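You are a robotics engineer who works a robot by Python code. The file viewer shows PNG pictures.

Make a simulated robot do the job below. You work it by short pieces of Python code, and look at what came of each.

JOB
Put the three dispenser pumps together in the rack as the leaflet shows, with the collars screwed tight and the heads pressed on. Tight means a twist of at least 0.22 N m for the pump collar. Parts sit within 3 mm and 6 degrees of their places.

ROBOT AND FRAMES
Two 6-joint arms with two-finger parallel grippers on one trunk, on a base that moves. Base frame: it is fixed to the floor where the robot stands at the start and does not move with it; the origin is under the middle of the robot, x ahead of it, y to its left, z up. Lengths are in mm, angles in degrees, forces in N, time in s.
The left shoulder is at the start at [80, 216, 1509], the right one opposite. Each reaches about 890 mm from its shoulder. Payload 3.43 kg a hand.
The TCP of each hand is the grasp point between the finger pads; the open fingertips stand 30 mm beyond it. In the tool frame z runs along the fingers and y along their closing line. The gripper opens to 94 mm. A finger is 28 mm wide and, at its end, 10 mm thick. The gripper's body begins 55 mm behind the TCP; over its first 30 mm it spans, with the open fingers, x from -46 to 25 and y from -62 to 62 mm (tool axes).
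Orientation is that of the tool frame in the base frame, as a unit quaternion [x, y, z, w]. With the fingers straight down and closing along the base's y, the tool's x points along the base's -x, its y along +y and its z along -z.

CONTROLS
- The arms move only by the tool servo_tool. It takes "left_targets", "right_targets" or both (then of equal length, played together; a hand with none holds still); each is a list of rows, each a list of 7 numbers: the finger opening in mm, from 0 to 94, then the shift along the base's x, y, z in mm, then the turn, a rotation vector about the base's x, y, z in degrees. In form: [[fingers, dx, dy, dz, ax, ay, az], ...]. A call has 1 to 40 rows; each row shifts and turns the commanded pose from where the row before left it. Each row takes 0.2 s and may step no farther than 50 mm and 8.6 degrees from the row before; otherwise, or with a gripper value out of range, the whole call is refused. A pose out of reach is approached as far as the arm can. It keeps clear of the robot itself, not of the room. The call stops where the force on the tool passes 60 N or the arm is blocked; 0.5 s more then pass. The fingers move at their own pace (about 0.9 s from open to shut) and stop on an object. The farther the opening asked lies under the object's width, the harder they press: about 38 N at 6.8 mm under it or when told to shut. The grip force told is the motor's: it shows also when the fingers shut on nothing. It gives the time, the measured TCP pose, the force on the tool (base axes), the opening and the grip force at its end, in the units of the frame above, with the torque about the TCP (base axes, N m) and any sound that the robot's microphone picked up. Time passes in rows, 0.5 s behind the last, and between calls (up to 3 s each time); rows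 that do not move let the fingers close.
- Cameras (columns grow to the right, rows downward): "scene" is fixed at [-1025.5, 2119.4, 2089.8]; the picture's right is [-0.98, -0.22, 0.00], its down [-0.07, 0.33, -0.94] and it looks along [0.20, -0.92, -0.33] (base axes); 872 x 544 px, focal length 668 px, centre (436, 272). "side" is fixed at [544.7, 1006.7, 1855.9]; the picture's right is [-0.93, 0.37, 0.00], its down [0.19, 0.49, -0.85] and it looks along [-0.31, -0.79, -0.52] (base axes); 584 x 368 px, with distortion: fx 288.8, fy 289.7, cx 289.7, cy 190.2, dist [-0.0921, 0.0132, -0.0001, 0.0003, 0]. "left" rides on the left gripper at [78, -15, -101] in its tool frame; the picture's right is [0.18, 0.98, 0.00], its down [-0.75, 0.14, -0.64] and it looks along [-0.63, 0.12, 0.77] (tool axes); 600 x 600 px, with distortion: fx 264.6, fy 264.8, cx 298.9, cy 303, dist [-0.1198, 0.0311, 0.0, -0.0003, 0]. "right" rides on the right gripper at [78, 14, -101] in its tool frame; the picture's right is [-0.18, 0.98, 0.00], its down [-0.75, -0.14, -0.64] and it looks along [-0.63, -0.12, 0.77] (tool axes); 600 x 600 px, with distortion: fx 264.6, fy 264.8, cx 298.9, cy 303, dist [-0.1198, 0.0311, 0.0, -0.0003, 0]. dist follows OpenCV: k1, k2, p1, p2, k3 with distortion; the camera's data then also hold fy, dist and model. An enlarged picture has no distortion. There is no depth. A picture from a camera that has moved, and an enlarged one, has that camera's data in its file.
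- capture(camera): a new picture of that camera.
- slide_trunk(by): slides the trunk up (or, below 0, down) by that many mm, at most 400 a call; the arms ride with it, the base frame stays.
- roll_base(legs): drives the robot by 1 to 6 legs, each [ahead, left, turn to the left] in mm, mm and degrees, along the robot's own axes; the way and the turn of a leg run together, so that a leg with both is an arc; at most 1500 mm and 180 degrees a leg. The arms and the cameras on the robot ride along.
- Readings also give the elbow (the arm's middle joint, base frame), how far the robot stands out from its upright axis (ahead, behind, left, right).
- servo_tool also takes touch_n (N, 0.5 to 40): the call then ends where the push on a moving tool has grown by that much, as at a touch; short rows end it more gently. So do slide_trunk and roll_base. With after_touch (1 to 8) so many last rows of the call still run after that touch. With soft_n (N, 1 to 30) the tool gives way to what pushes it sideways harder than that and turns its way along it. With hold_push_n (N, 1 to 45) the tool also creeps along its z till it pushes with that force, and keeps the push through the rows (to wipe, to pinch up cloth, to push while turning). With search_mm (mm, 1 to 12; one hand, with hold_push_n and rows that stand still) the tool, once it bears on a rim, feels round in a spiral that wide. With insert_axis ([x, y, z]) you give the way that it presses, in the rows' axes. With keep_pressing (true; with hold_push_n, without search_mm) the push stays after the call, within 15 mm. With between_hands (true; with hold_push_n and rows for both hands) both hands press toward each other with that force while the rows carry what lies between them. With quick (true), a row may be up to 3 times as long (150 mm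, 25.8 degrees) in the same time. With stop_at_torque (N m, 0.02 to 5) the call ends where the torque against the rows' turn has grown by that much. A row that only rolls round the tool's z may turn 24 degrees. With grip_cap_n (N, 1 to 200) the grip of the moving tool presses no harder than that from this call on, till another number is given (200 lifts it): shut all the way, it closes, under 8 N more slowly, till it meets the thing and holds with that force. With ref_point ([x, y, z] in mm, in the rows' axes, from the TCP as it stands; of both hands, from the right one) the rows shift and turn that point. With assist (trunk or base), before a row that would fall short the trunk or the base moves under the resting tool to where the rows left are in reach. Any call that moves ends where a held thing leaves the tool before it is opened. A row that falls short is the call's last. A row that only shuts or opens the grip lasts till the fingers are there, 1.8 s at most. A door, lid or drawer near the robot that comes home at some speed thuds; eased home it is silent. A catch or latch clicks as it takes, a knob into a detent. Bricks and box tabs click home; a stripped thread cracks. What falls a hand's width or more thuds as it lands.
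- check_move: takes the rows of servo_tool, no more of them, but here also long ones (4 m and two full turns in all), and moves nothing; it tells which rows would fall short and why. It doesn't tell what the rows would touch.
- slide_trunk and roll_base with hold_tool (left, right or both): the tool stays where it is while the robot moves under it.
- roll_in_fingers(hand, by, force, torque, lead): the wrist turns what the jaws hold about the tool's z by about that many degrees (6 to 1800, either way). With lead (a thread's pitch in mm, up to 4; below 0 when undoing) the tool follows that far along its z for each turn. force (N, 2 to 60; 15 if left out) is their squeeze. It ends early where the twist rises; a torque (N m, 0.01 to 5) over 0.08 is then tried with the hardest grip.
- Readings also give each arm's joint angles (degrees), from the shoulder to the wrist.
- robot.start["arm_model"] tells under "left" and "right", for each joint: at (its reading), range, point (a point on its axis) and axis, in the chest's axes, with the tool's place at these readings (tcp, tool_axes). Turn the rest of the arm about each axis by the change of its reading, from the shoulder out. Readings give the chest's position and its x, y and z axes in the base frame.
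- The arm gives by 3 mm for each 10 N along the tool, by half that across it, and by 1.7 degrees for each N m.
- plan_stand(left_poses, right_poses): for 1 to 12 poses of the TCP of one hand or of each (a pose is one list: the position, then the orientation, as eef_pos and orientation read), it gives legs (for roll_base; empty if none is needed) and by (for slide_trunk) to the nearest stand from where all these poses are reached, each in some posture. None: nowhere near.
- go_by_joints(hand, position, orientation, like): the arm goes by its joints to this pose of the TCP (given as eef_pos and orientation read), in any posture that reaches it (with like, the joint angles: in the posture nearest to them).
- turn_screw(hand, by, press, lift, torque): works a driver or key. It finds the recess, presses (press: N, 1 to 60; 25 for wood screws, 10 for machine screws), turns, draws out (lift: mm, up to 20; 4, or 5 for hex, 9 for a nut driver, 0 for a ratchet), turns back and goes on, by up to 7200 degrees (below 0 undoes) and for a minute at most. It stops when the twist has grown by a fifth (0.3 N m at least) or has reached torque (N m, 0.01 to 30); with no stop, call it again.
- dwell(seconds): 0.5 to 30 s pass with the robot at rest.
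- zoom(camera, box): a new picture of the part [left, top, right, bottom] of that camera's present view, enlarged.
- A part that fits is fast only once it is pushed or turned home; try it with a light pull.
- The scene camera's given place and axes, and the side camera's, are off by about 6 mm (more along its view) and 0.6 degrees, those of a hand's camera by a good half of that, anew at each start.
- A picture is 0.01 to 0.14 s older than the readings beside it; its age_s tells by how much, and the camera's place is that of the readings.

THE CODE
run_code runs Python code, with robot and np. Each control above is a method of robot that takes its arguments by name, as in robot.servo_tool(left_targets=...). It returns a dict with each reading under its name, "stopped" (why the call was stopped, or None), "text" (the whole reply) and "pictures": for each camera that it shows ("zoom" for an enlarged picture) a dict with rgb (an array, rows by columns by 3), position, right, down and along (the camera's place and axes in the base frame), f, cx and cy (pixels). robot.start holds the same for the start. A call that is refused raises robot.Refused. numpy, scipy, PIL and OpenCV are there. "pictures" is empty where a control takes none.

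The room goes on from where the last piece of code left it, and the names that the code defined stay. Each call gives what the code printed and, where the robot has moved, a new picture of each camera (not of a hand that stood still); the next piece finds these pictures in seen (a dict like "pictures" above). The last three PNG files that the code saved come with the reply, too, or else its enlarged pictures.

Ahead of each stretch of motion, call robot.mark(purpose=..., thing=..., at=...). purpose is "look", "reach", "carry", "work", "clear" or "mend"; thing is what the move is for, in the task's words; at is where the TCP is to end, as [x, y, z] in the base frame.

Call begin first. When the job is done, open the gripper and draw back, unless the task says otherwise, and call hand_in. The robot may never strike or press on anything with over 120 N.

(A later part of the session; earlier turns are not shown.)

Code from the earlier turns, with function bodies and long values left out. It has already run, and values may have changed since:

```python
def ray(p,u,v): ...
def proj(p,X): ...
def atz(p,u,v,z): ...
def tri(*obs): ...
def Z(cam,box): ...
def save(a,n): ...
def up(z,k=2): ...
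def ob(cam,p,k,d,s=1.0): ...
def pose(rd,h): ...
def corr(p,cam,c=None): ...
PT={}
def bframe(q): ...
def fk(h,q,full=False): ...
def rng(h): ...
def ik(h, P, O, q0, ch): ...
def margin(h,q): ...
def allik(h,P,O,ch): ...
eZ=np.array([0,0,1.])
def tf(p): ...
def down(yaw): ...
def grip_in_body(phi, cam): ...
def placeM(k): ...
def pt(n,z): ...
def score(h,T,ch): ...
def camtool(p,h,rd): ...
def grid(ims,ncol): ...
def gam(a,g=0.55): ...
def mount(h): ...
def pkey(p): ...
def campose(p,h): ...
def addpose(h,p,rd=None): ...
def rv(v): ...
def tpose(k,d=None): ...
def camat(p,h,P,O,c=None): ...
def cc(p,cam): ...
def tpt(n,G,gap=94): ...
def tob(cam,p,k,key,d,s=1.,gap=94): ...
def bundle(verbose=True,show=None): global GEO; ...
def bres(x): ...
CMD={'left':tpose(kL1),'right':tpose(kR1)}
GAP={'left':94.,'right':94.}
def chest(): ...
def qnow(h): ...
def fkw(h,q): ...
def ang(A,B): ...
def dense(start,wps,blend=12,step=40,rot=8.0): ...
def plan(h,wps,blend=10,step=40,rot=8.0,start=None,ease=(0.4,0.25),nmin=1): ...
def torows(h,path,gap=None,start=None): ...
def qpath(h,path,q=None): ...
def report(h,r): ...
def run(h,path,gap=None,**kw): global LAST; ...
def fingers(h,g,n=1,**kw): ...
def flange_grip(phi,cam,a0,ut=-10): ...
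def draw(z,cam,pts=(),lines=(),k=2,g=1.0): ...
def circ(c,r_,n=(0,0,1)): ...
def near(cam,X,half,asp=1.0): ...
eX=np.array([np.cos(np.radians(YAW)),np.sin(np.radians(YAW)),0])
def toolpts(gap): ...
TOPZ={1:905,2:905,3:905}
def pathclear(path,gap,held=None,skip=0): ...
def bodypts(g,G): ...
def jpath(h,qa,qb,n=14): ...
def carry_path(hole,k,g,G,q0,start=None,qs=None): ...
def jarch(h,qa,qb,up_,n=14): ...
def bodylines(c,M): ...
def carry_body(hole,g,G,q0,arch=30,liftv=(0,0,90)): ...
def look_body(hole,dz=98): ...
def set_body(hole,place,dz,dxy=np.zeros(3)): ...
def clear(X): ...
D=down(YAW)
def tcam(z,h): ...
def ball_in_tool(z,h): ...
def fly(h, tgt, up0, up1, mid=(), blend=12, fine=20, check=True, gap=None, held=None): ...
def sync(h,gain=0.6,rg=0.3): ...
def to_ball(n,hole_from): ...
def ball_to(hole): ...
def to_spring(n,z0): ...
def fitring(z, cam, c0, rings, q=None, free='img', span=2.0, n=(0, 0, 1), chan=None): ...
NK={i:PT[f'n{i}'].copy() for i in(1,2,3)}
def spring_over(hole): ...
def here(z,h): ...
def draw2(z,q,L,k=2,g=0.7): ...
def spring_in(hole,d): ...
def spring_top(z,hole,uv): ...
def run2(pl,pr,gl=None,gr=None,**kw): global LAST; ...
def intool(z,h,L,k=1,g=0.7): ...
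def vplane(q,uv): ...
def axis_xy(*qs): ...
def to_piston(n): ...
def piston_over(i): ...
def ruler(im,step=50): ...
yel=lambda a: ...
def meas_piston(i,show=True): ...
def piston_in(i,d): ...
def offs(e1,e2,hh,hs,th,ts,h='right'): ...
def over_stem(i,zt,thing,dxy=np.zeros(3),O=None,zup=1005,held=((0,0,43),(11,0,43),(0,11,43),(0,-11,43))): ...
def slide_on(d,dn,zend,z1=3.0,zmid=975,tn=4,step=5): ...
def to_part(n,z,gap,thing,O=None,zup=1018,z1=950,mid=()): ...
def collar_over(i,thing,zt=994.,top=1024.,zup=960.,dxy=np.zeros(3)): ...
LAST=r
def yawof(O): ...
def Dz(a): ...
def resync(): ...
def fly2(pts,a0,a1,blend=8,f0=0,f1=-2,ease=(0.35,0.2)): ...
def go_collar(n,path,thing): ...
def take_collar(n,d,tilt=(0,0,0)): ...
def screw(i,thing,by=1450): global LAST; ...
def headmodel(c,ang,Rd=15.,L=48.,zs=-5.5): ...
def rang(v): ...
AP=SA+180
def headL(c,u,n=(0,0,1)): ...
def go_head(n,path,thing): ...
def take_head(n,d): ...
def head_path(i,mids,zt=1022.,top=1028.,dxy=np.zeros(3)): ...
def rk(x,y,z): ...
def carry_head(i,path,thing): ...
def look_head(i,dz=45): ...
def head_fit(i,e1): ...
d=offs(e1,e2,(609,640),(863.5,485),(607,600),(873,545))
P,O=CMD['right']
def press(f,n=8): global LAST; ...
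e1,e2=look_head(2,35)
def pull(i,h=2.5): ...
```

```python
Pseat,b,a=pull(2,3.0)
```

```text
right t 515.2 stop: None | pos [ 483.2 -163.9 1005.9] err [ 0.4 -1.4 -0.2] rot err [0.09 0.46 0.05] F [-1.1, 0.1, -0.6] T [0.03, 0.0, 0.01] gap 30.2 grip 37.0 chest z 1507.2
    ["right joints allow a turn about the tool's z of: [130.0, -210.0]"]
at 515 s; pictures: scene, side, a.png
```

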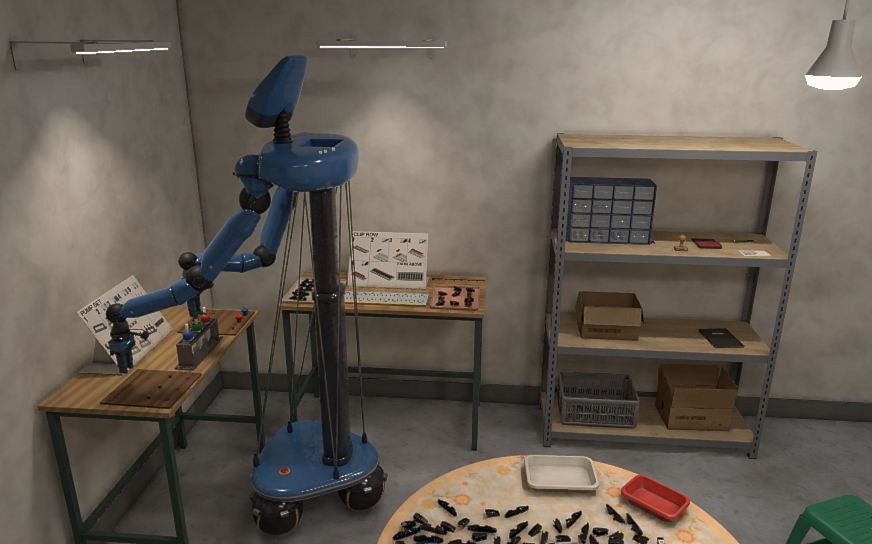

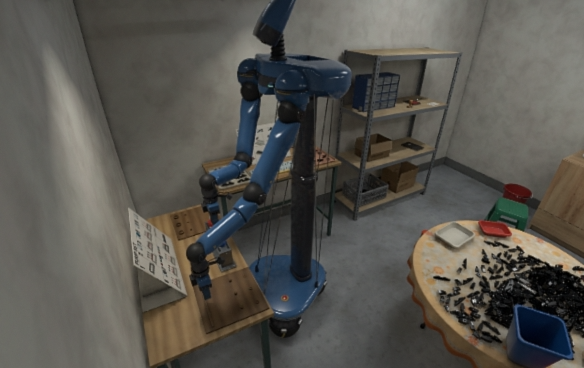

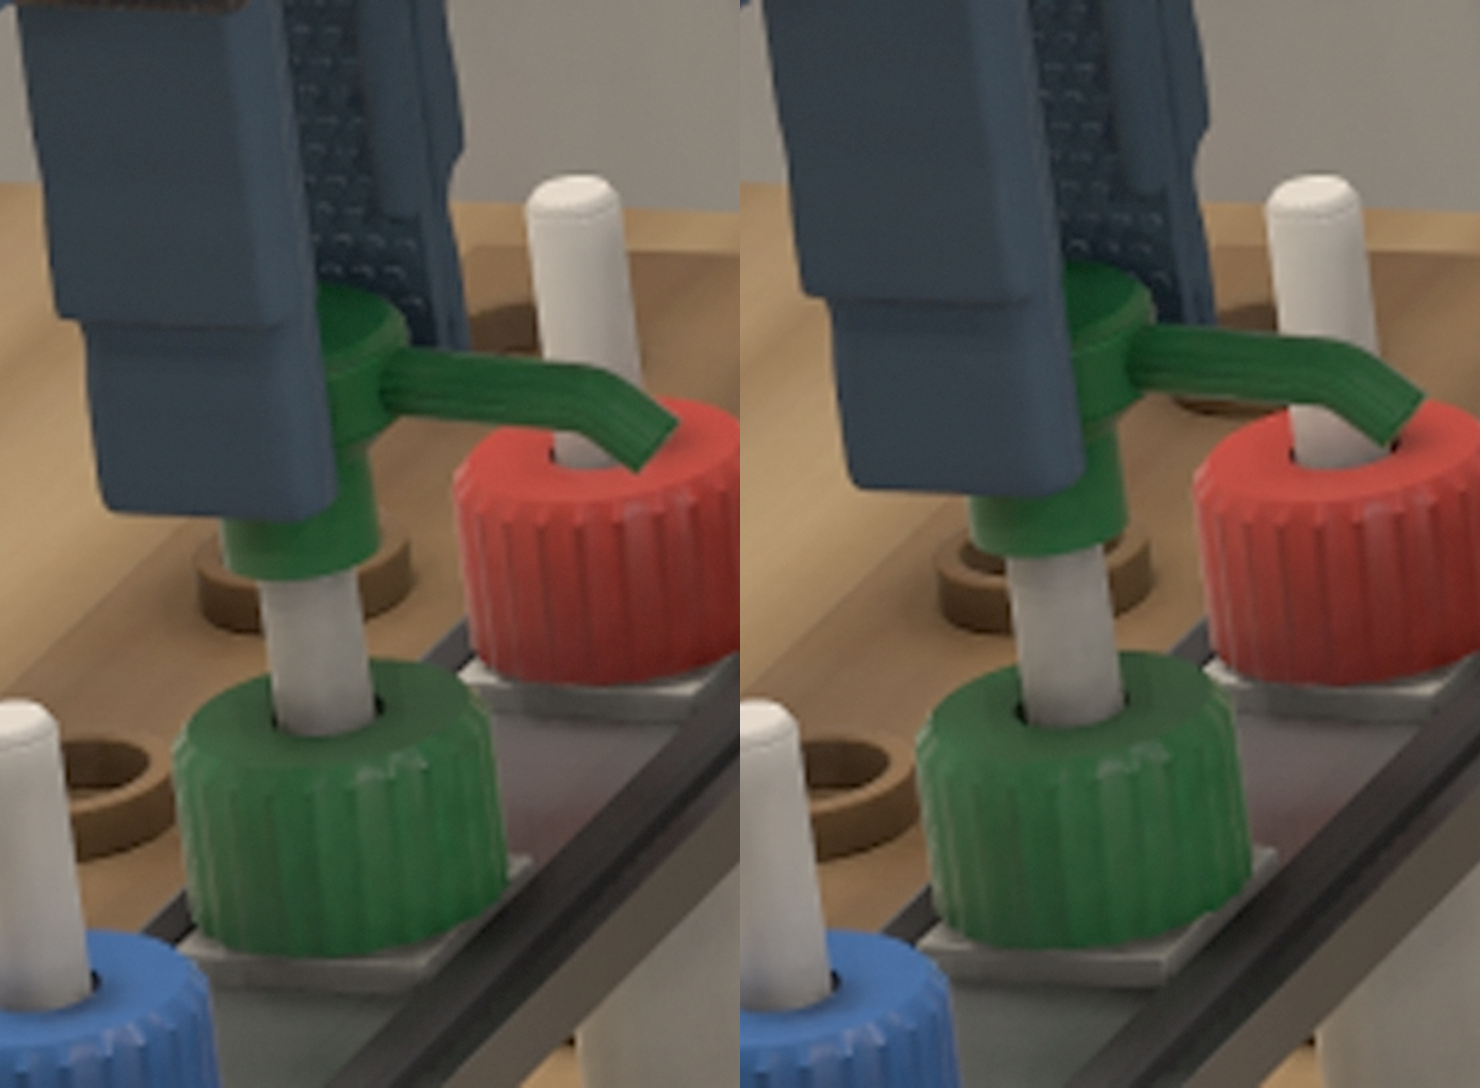

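```python
def setdown(i,h,thing):
    robot.mark(purpose='clear',thing=thing,at=[float(NK[i][0]),float(NK[i][1]),1003.])
    P,O=CMD['right']
    r=run('right',[(P-h*0.6*eZ,O),(P-h*eZ,O),(P-h*eZ,O),(P-h*eZ,O)],[GAP['right']]*2+[48,48])
    e1=near('right',NK[i]+[0,0,55]-15*eX,120); e2=near('scene',NK[i]+[0,0,35],16)
    q=cc(e1,'right'); c,_,s=fitring(e1,'right',np.r_[NK[i][:2],988.],[(13.5,0,0),(16,-2,0)],q=q,span=3); print(c,s)
    save(draw2(e1,q,headL(c,-eX)),'a.png'); save(gam(up(e2),0.7),'b.png')
setdown(2,3.0,'green head')
```

```text
right t 516.4 stop: None | pos [ 481.5 -163.3 1002.6] err [-1.3 -0.8 -0.5] rot err [0.09 0.46 0.05] F [0.0, 0.7, -0.2] T [0.02, 0.0, 0.0] gap 48.6 grip 0.1 chest z 1507.2
    ["right joints allow a turn about the tool's z of: [130.0, -210.0]"]
[ 483.58 -164.69  988.  ] 0.5221194417517687
at 516 s; pictures: scene, right, side, a.png, b.png
```

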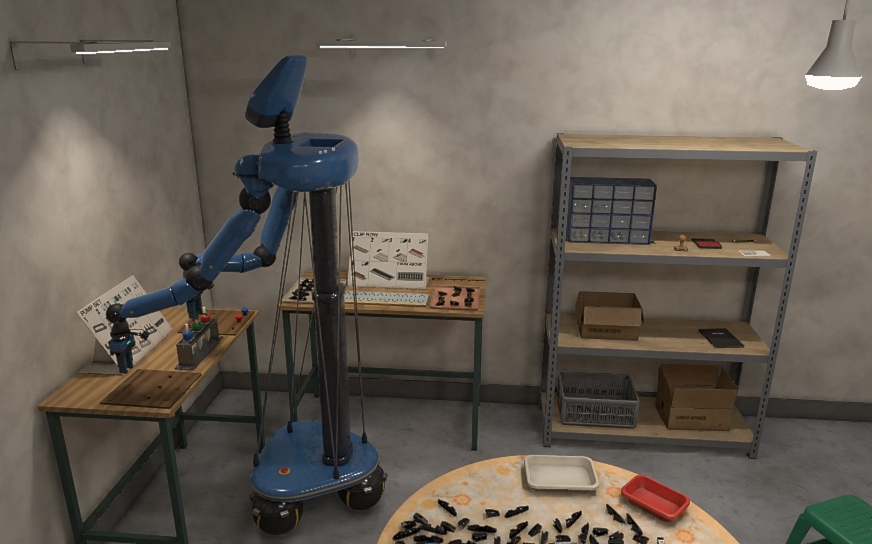

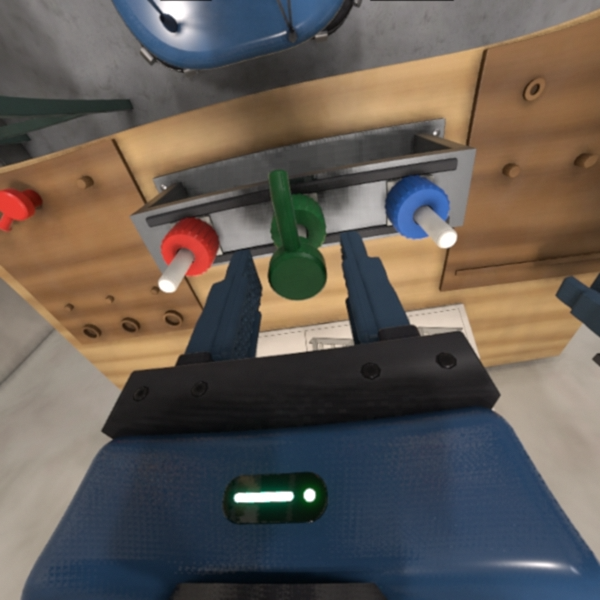

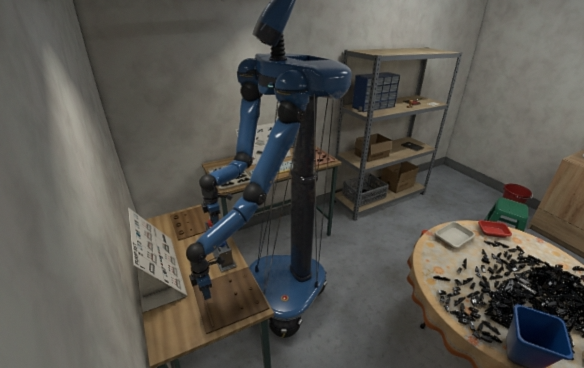

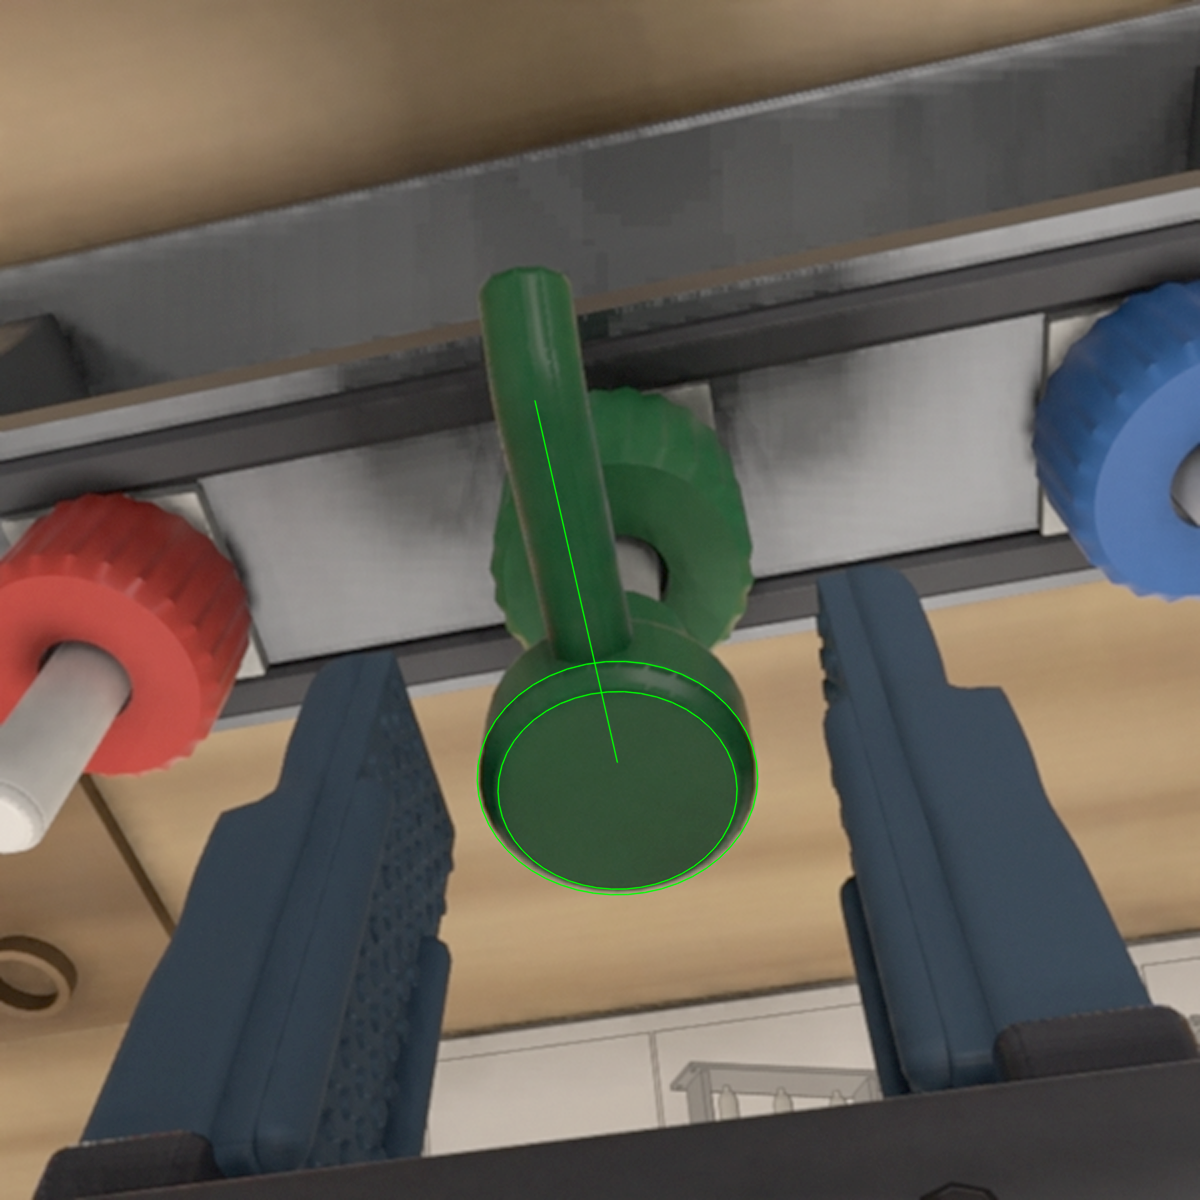

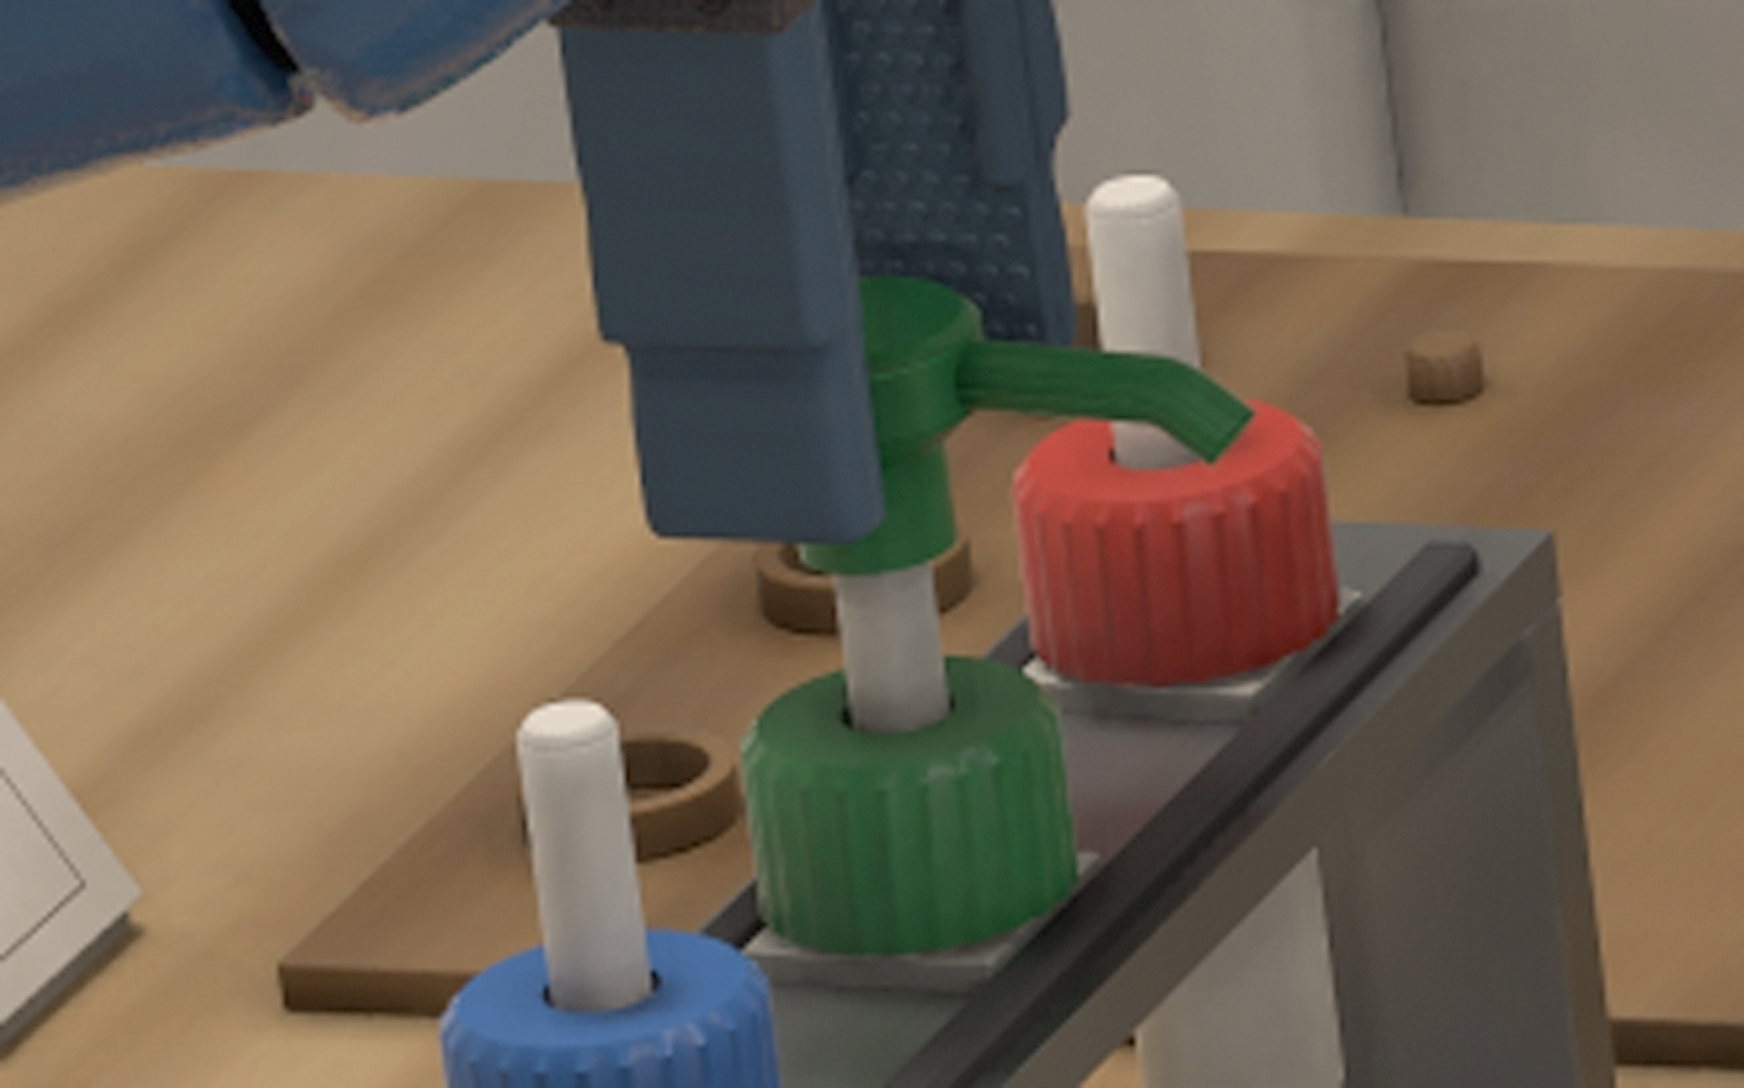

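```python
TOPZ[2]=990
P0=CMD['right'][0]; n='hR'
path=fly2([np.r_[P0[:2],1028],rk(25,-50,1028),rk(15,-130,1020),rk(-25,-240,965),np.r_[PT[n][:2],905],np.r_[PT[n][:2],853]],0,AP,f0=1,blend=7)
pc=pathclear(path[:-3],48,skip=3); print(np.array([p for p,o in path[:5]])-P0,pc); assert min(v[0] for v in pc.values())>=5
d,z=go_head('hR',path,'red head')
```

```text
20 rows; margin 5.6 every row is in reach
[[  0.05  -0.07  13.28]
 [  6.77 -10.66  24.9 ]
 [ 19.5  -30.69  24.9 ]
 [ 29.94 -51.35  24.48]
 [ 30.12 -74.9   22.19]] {'table': (62, 16), 'rack': (61, 9), 'top1': (88, 3), 'top2': (12, 3), 'top3': (12, 7), 'leaf': (241, 8)}
right t 520.7 stop: None | pos [ 465.1 -477.1  853.1] err [ 0.57 -1.25  0.1 ] rot err [-0.25  0.27  0.18] F [-0.2, -0.1, -0.2] T [0.0, 0.02, 0.02] gap 48.6 grip 0.0 chest z 1507.2
    ["right joints allow a turn about the tool's z of: [290.0, -50.0]"]
   sync [ 0.19 -1.94 -0.36] [-0.28  0.22  0.1 ]
[ 464.94 -474.12  838.8 ] [0.35 2.32 0.  ] 0.4051952135841258
at 521 s; pictures: scene, right, side, a.png
```

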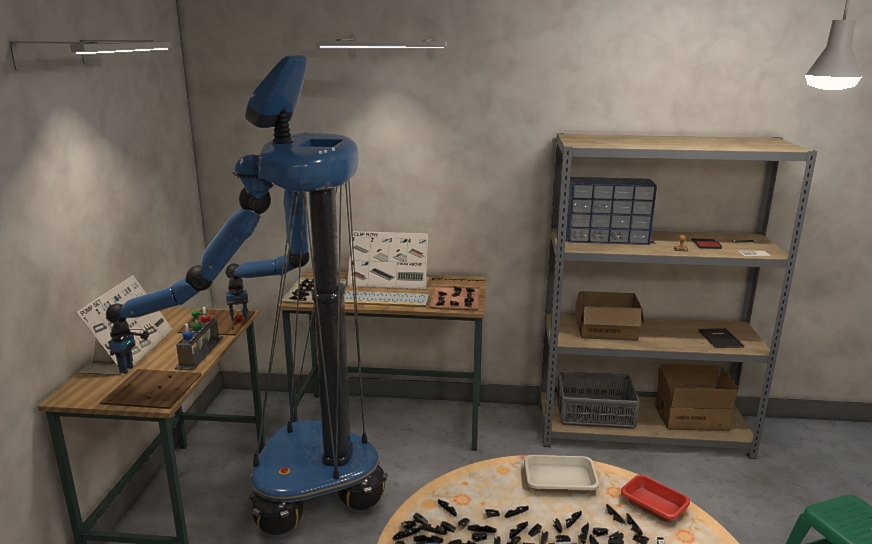

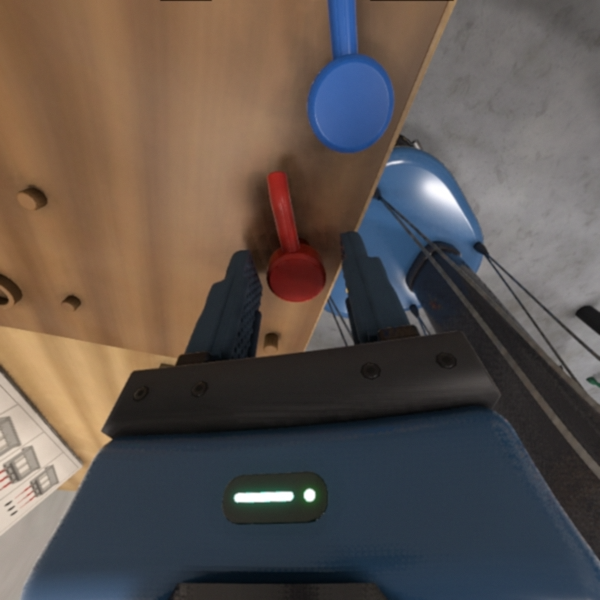

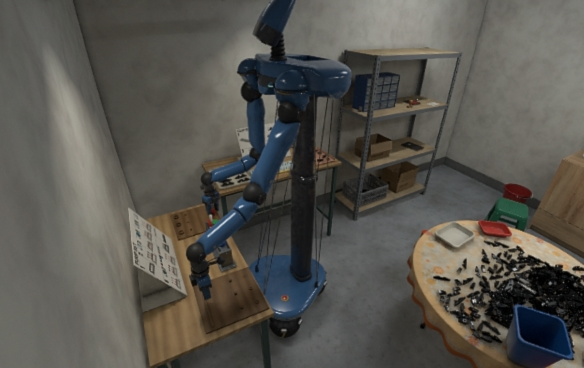

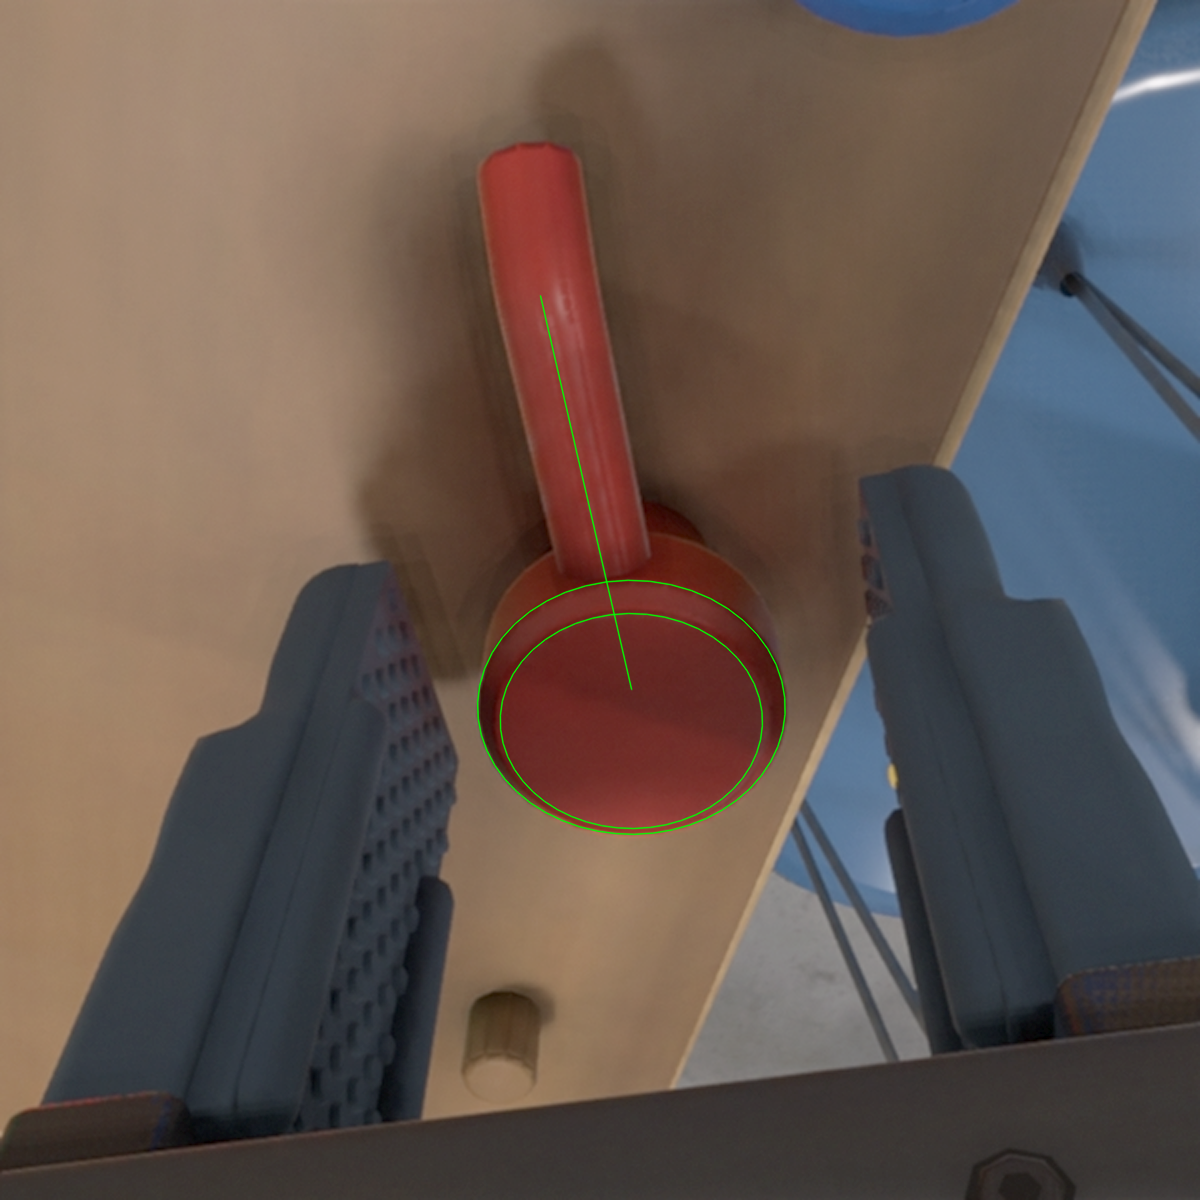

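```python
zh=take_head('hR',d)
import shutil; shutil.copy('a.png','c.png')
assert 29<LAST['right_finger_gap']<32.5 and LAST['right_grip_force']>25 and not LAST['stopped']
path,pc=head_path(3,[rk(-20,-215,990),rk(0,-135,1027)])
assert min(v[0] for v in pc.values())>=4
e1,e2=carry_head(3,path,'red head')
ct,cw,qt,qw=head_fit(3,e1)
```

```text
right t 522.1 stop: None | pos [ 463.4 -474.7  851.4] err [-1.13  1.15 -1.49] rot err [-0.3   0.16  0.28] F [0.0, 0.0, 1.4] T [-0.03, -0.02, 0.0] gap 30.5 grip 37.4 chest z 1507.2
    ["right joints allow a turn about the tool's z of: [290.0, -50.0]"]
19 rows; margin 3.9 every row is in reach
[[-0.   -0.   13.9 ]
 [ 0.    0.   41.71]
 [ 2.14  8.7  68.86]] {'table': (79, 3), 'rack': (64, 11), 'top1': (148, 15), 'top2': (62, 15), 'top3': (5, 15), 'leaf': (255, 6)}
right t 526.4 stop: None | pos [ 490.9 -247.4 1019.3] err [-2.03  0.17 -2.7 ] rot err [ 0.21  0.36 -0.07] F [-1.2, 0.3, 0.3] T [-0.01, 0.0, 0.01] gap 30.5 grip 37.1 chest z 1507.2
    ["right joints allow a turn about the tool's z of: [140.0, -200.0]"]
disc in tool [-0.5  -0.56 14.  ] 0.42055676265886227 collar [ 492.93 -246.55  933.8 ] 0.13713017174168585
at 526 s; pictures: scene, right, side, c.png, b.png, a.png
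```

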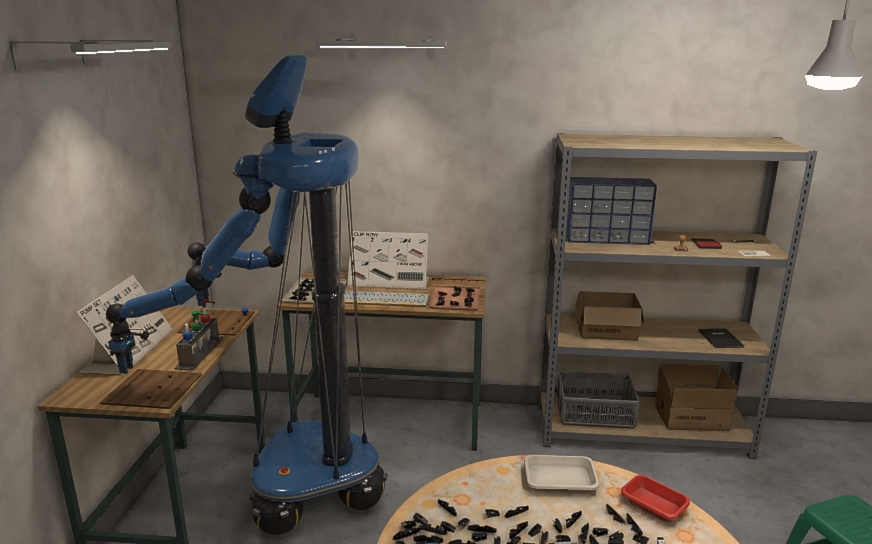

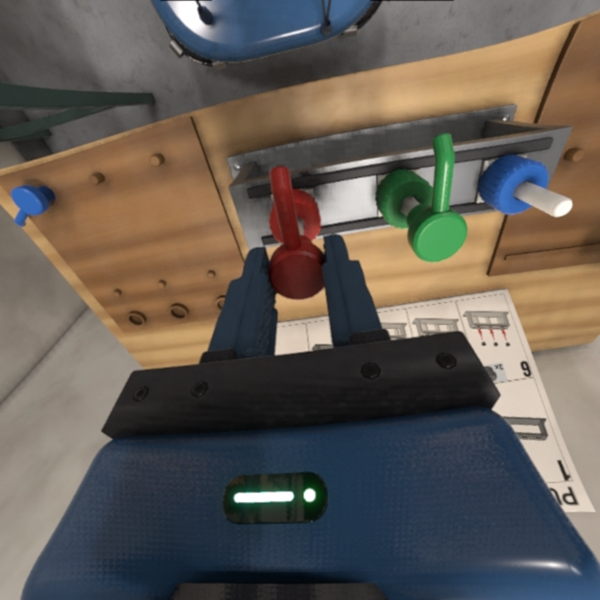

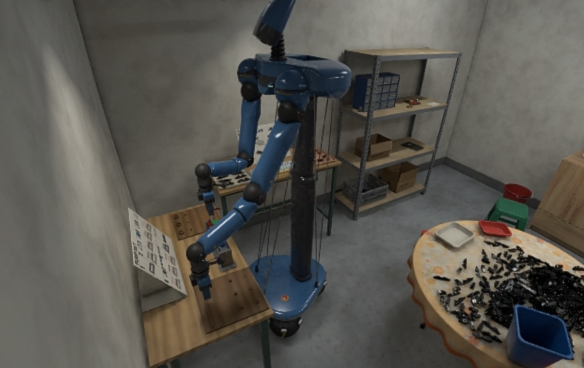

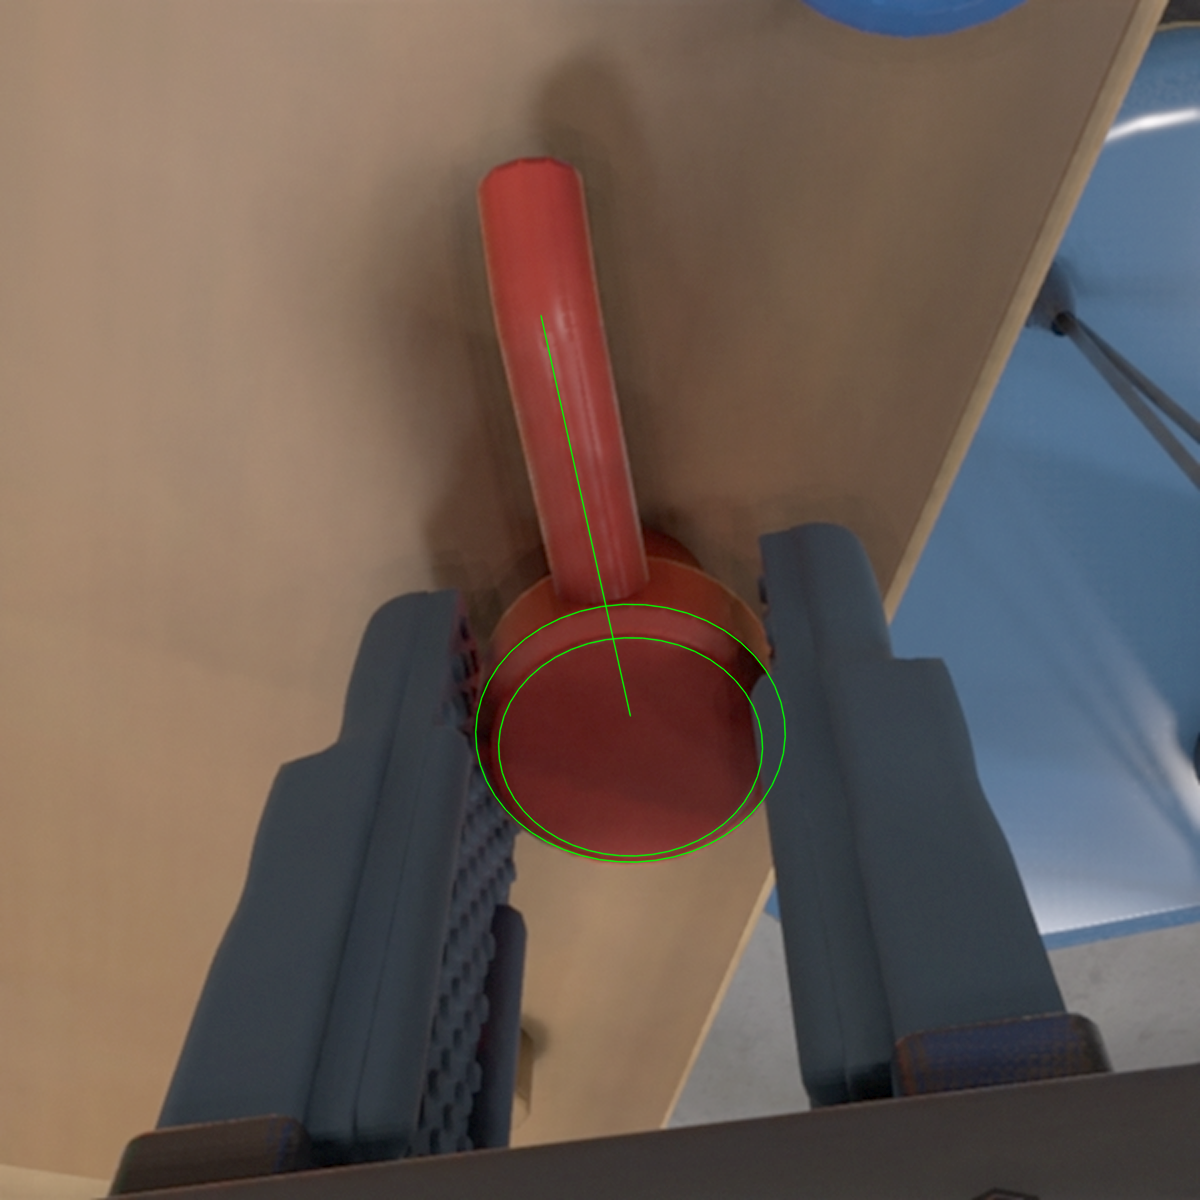

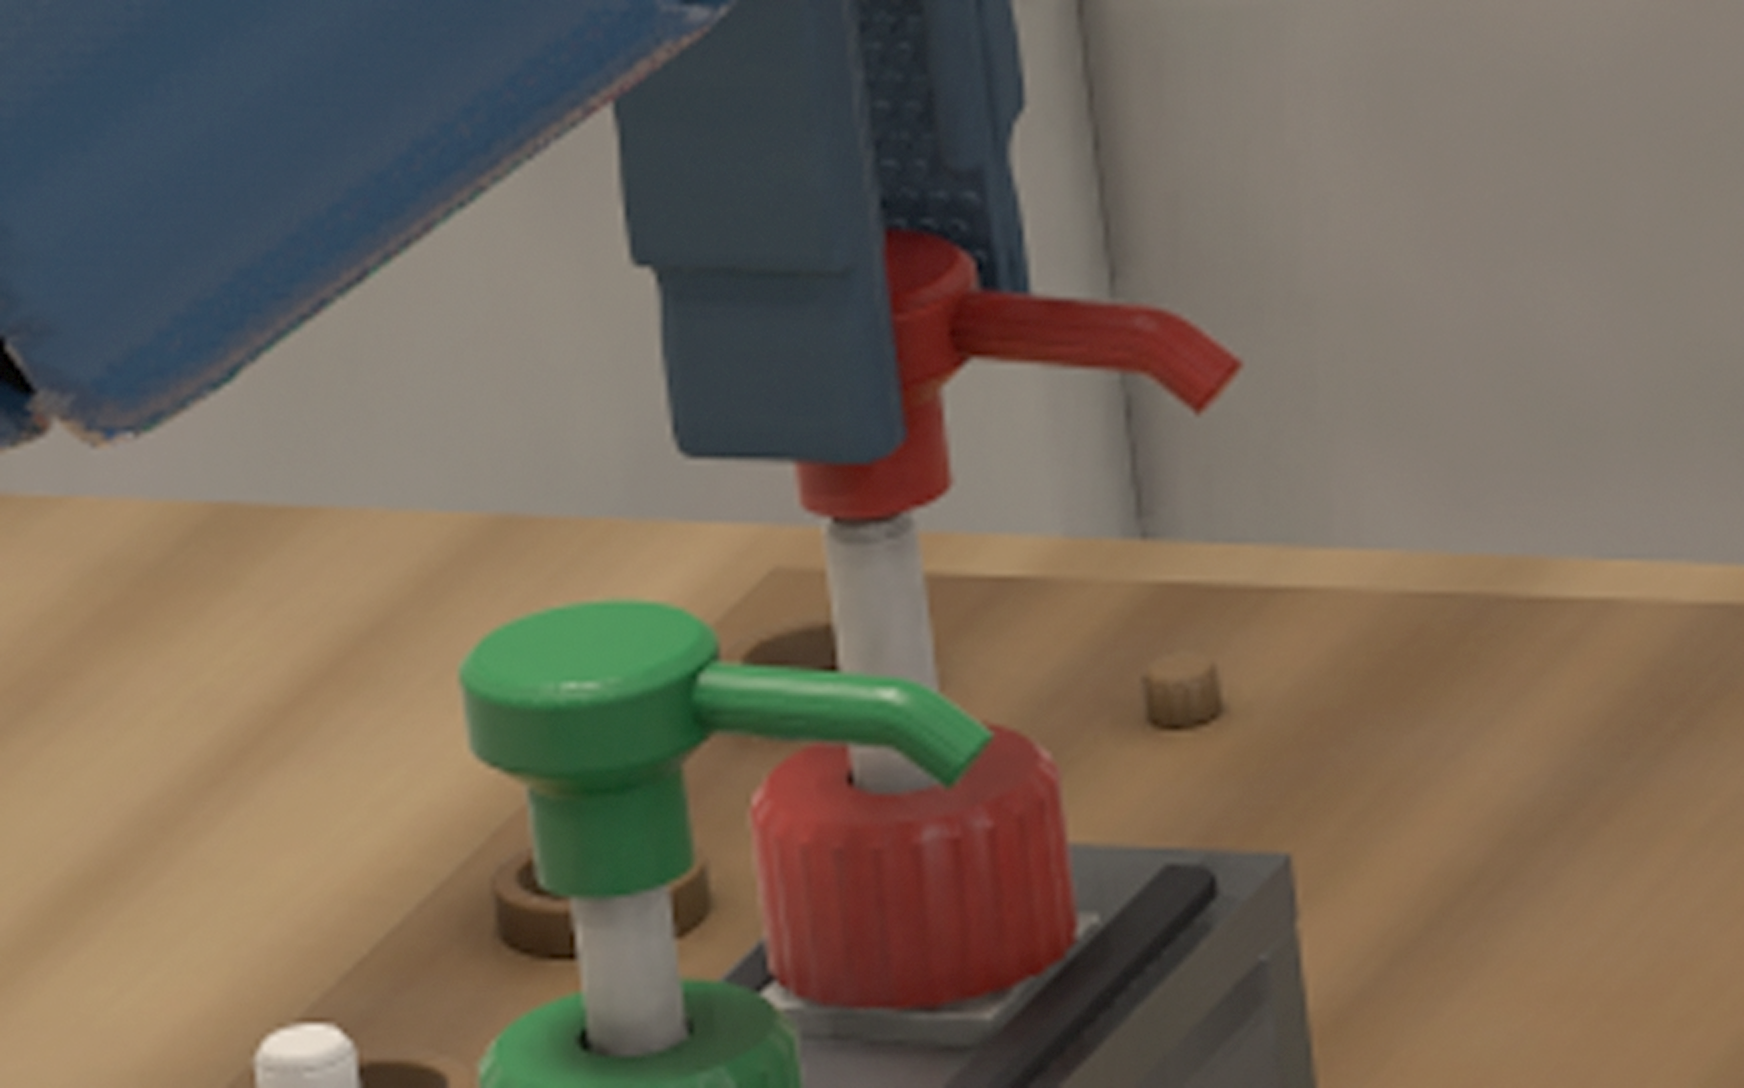

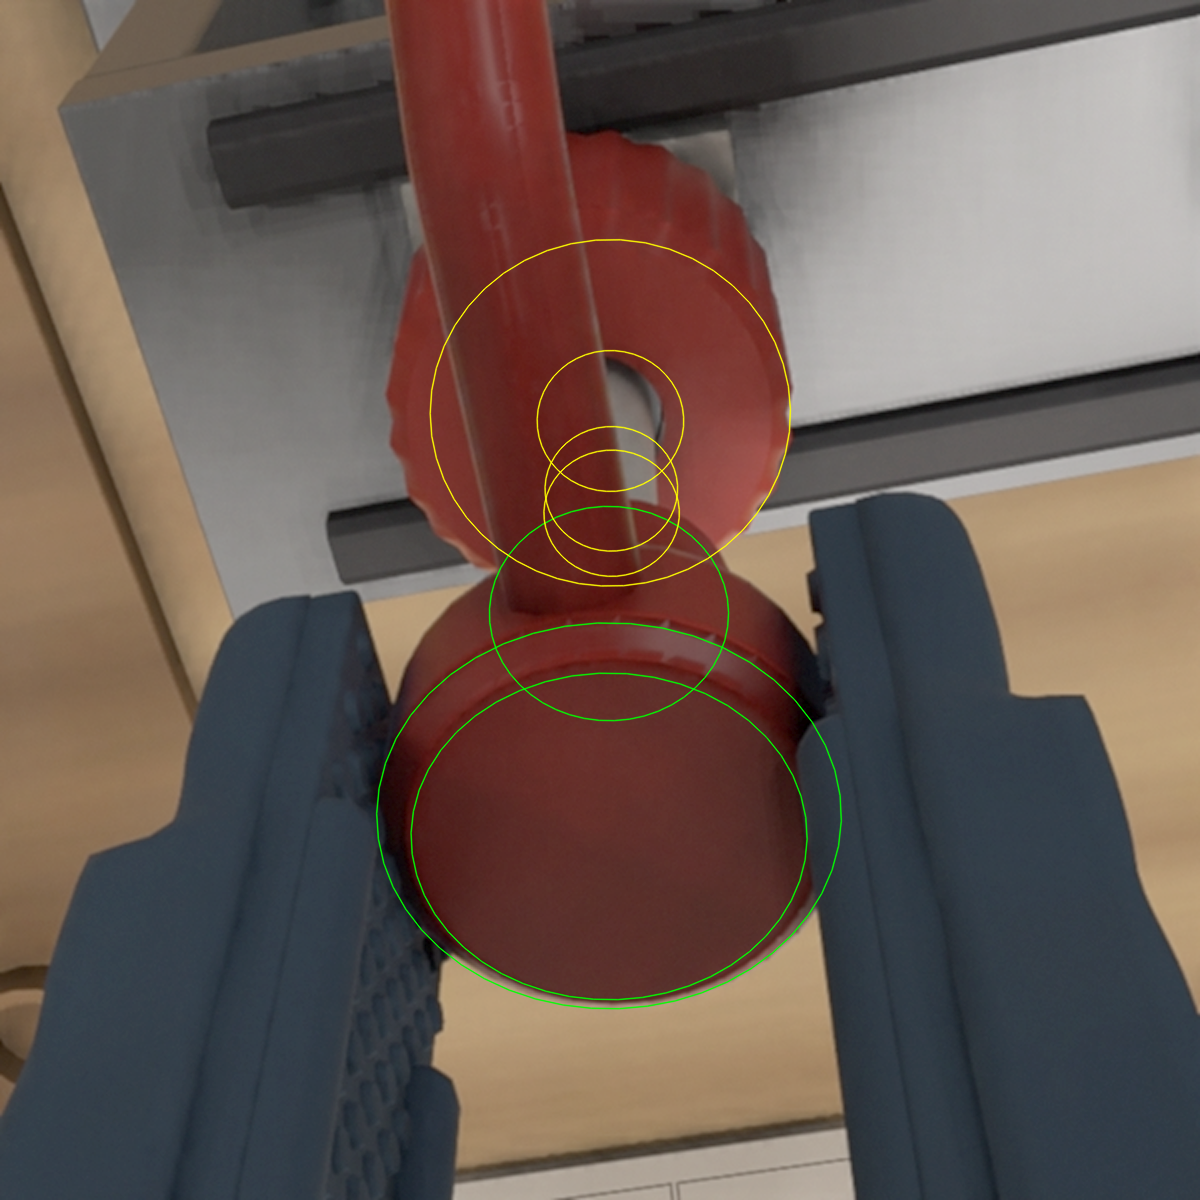

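```python
d=offs(e1,e2,(611,615),(875,493),(591,500),(873,545))
def head_down(i,d,thing):
    robot.mark(purpose='work',thing=f'press the {thing} on',at=[float(NK[i][0]),float(NK[i][1]),1002.])
    P,O=CMD['right']
    path=[(P+d*0.7,O),(P+d-1*eZ,O)]+[(P+d-k*eZ,O) for k in (3,6,10,14,18,22)]
    r=run('right',path,touch_n=8)
    CMD['right']=(CMD['right'][0],D)
    return look_head(i,35)
e1,e2=head_down(3,d,'red head')
```

```text
[ 490.83 -246.59] [ 493.25 -248.42] [ 2.43 -1.83]
right t 528.6 stop: stopped in row 8 (right hand): the force on the tool changed by as much as was asked; the commanded pose now lies on the row's line, as far along as the tool got | pos [ 495.7 -248.3 1006.2] err [0.34 1.09 6.2 ] rot err [ 0.2   0.47 -0.07] F [0.6, -0.1, 1.1] T [-0.02, 0.03, 0.04] gap 30.5 grip 37.5 chest z 1508.1
    ["right joints allow a turn about the tool's z of: [140.0, -200.0]", "stopped in row 8 (right hand): the force on the tool changed by as much as was asked; the commanded pose now lies on the row's line, as far along as the tool got"]
at 529 s; pictures: scene, right, side, a.png, b.png
```

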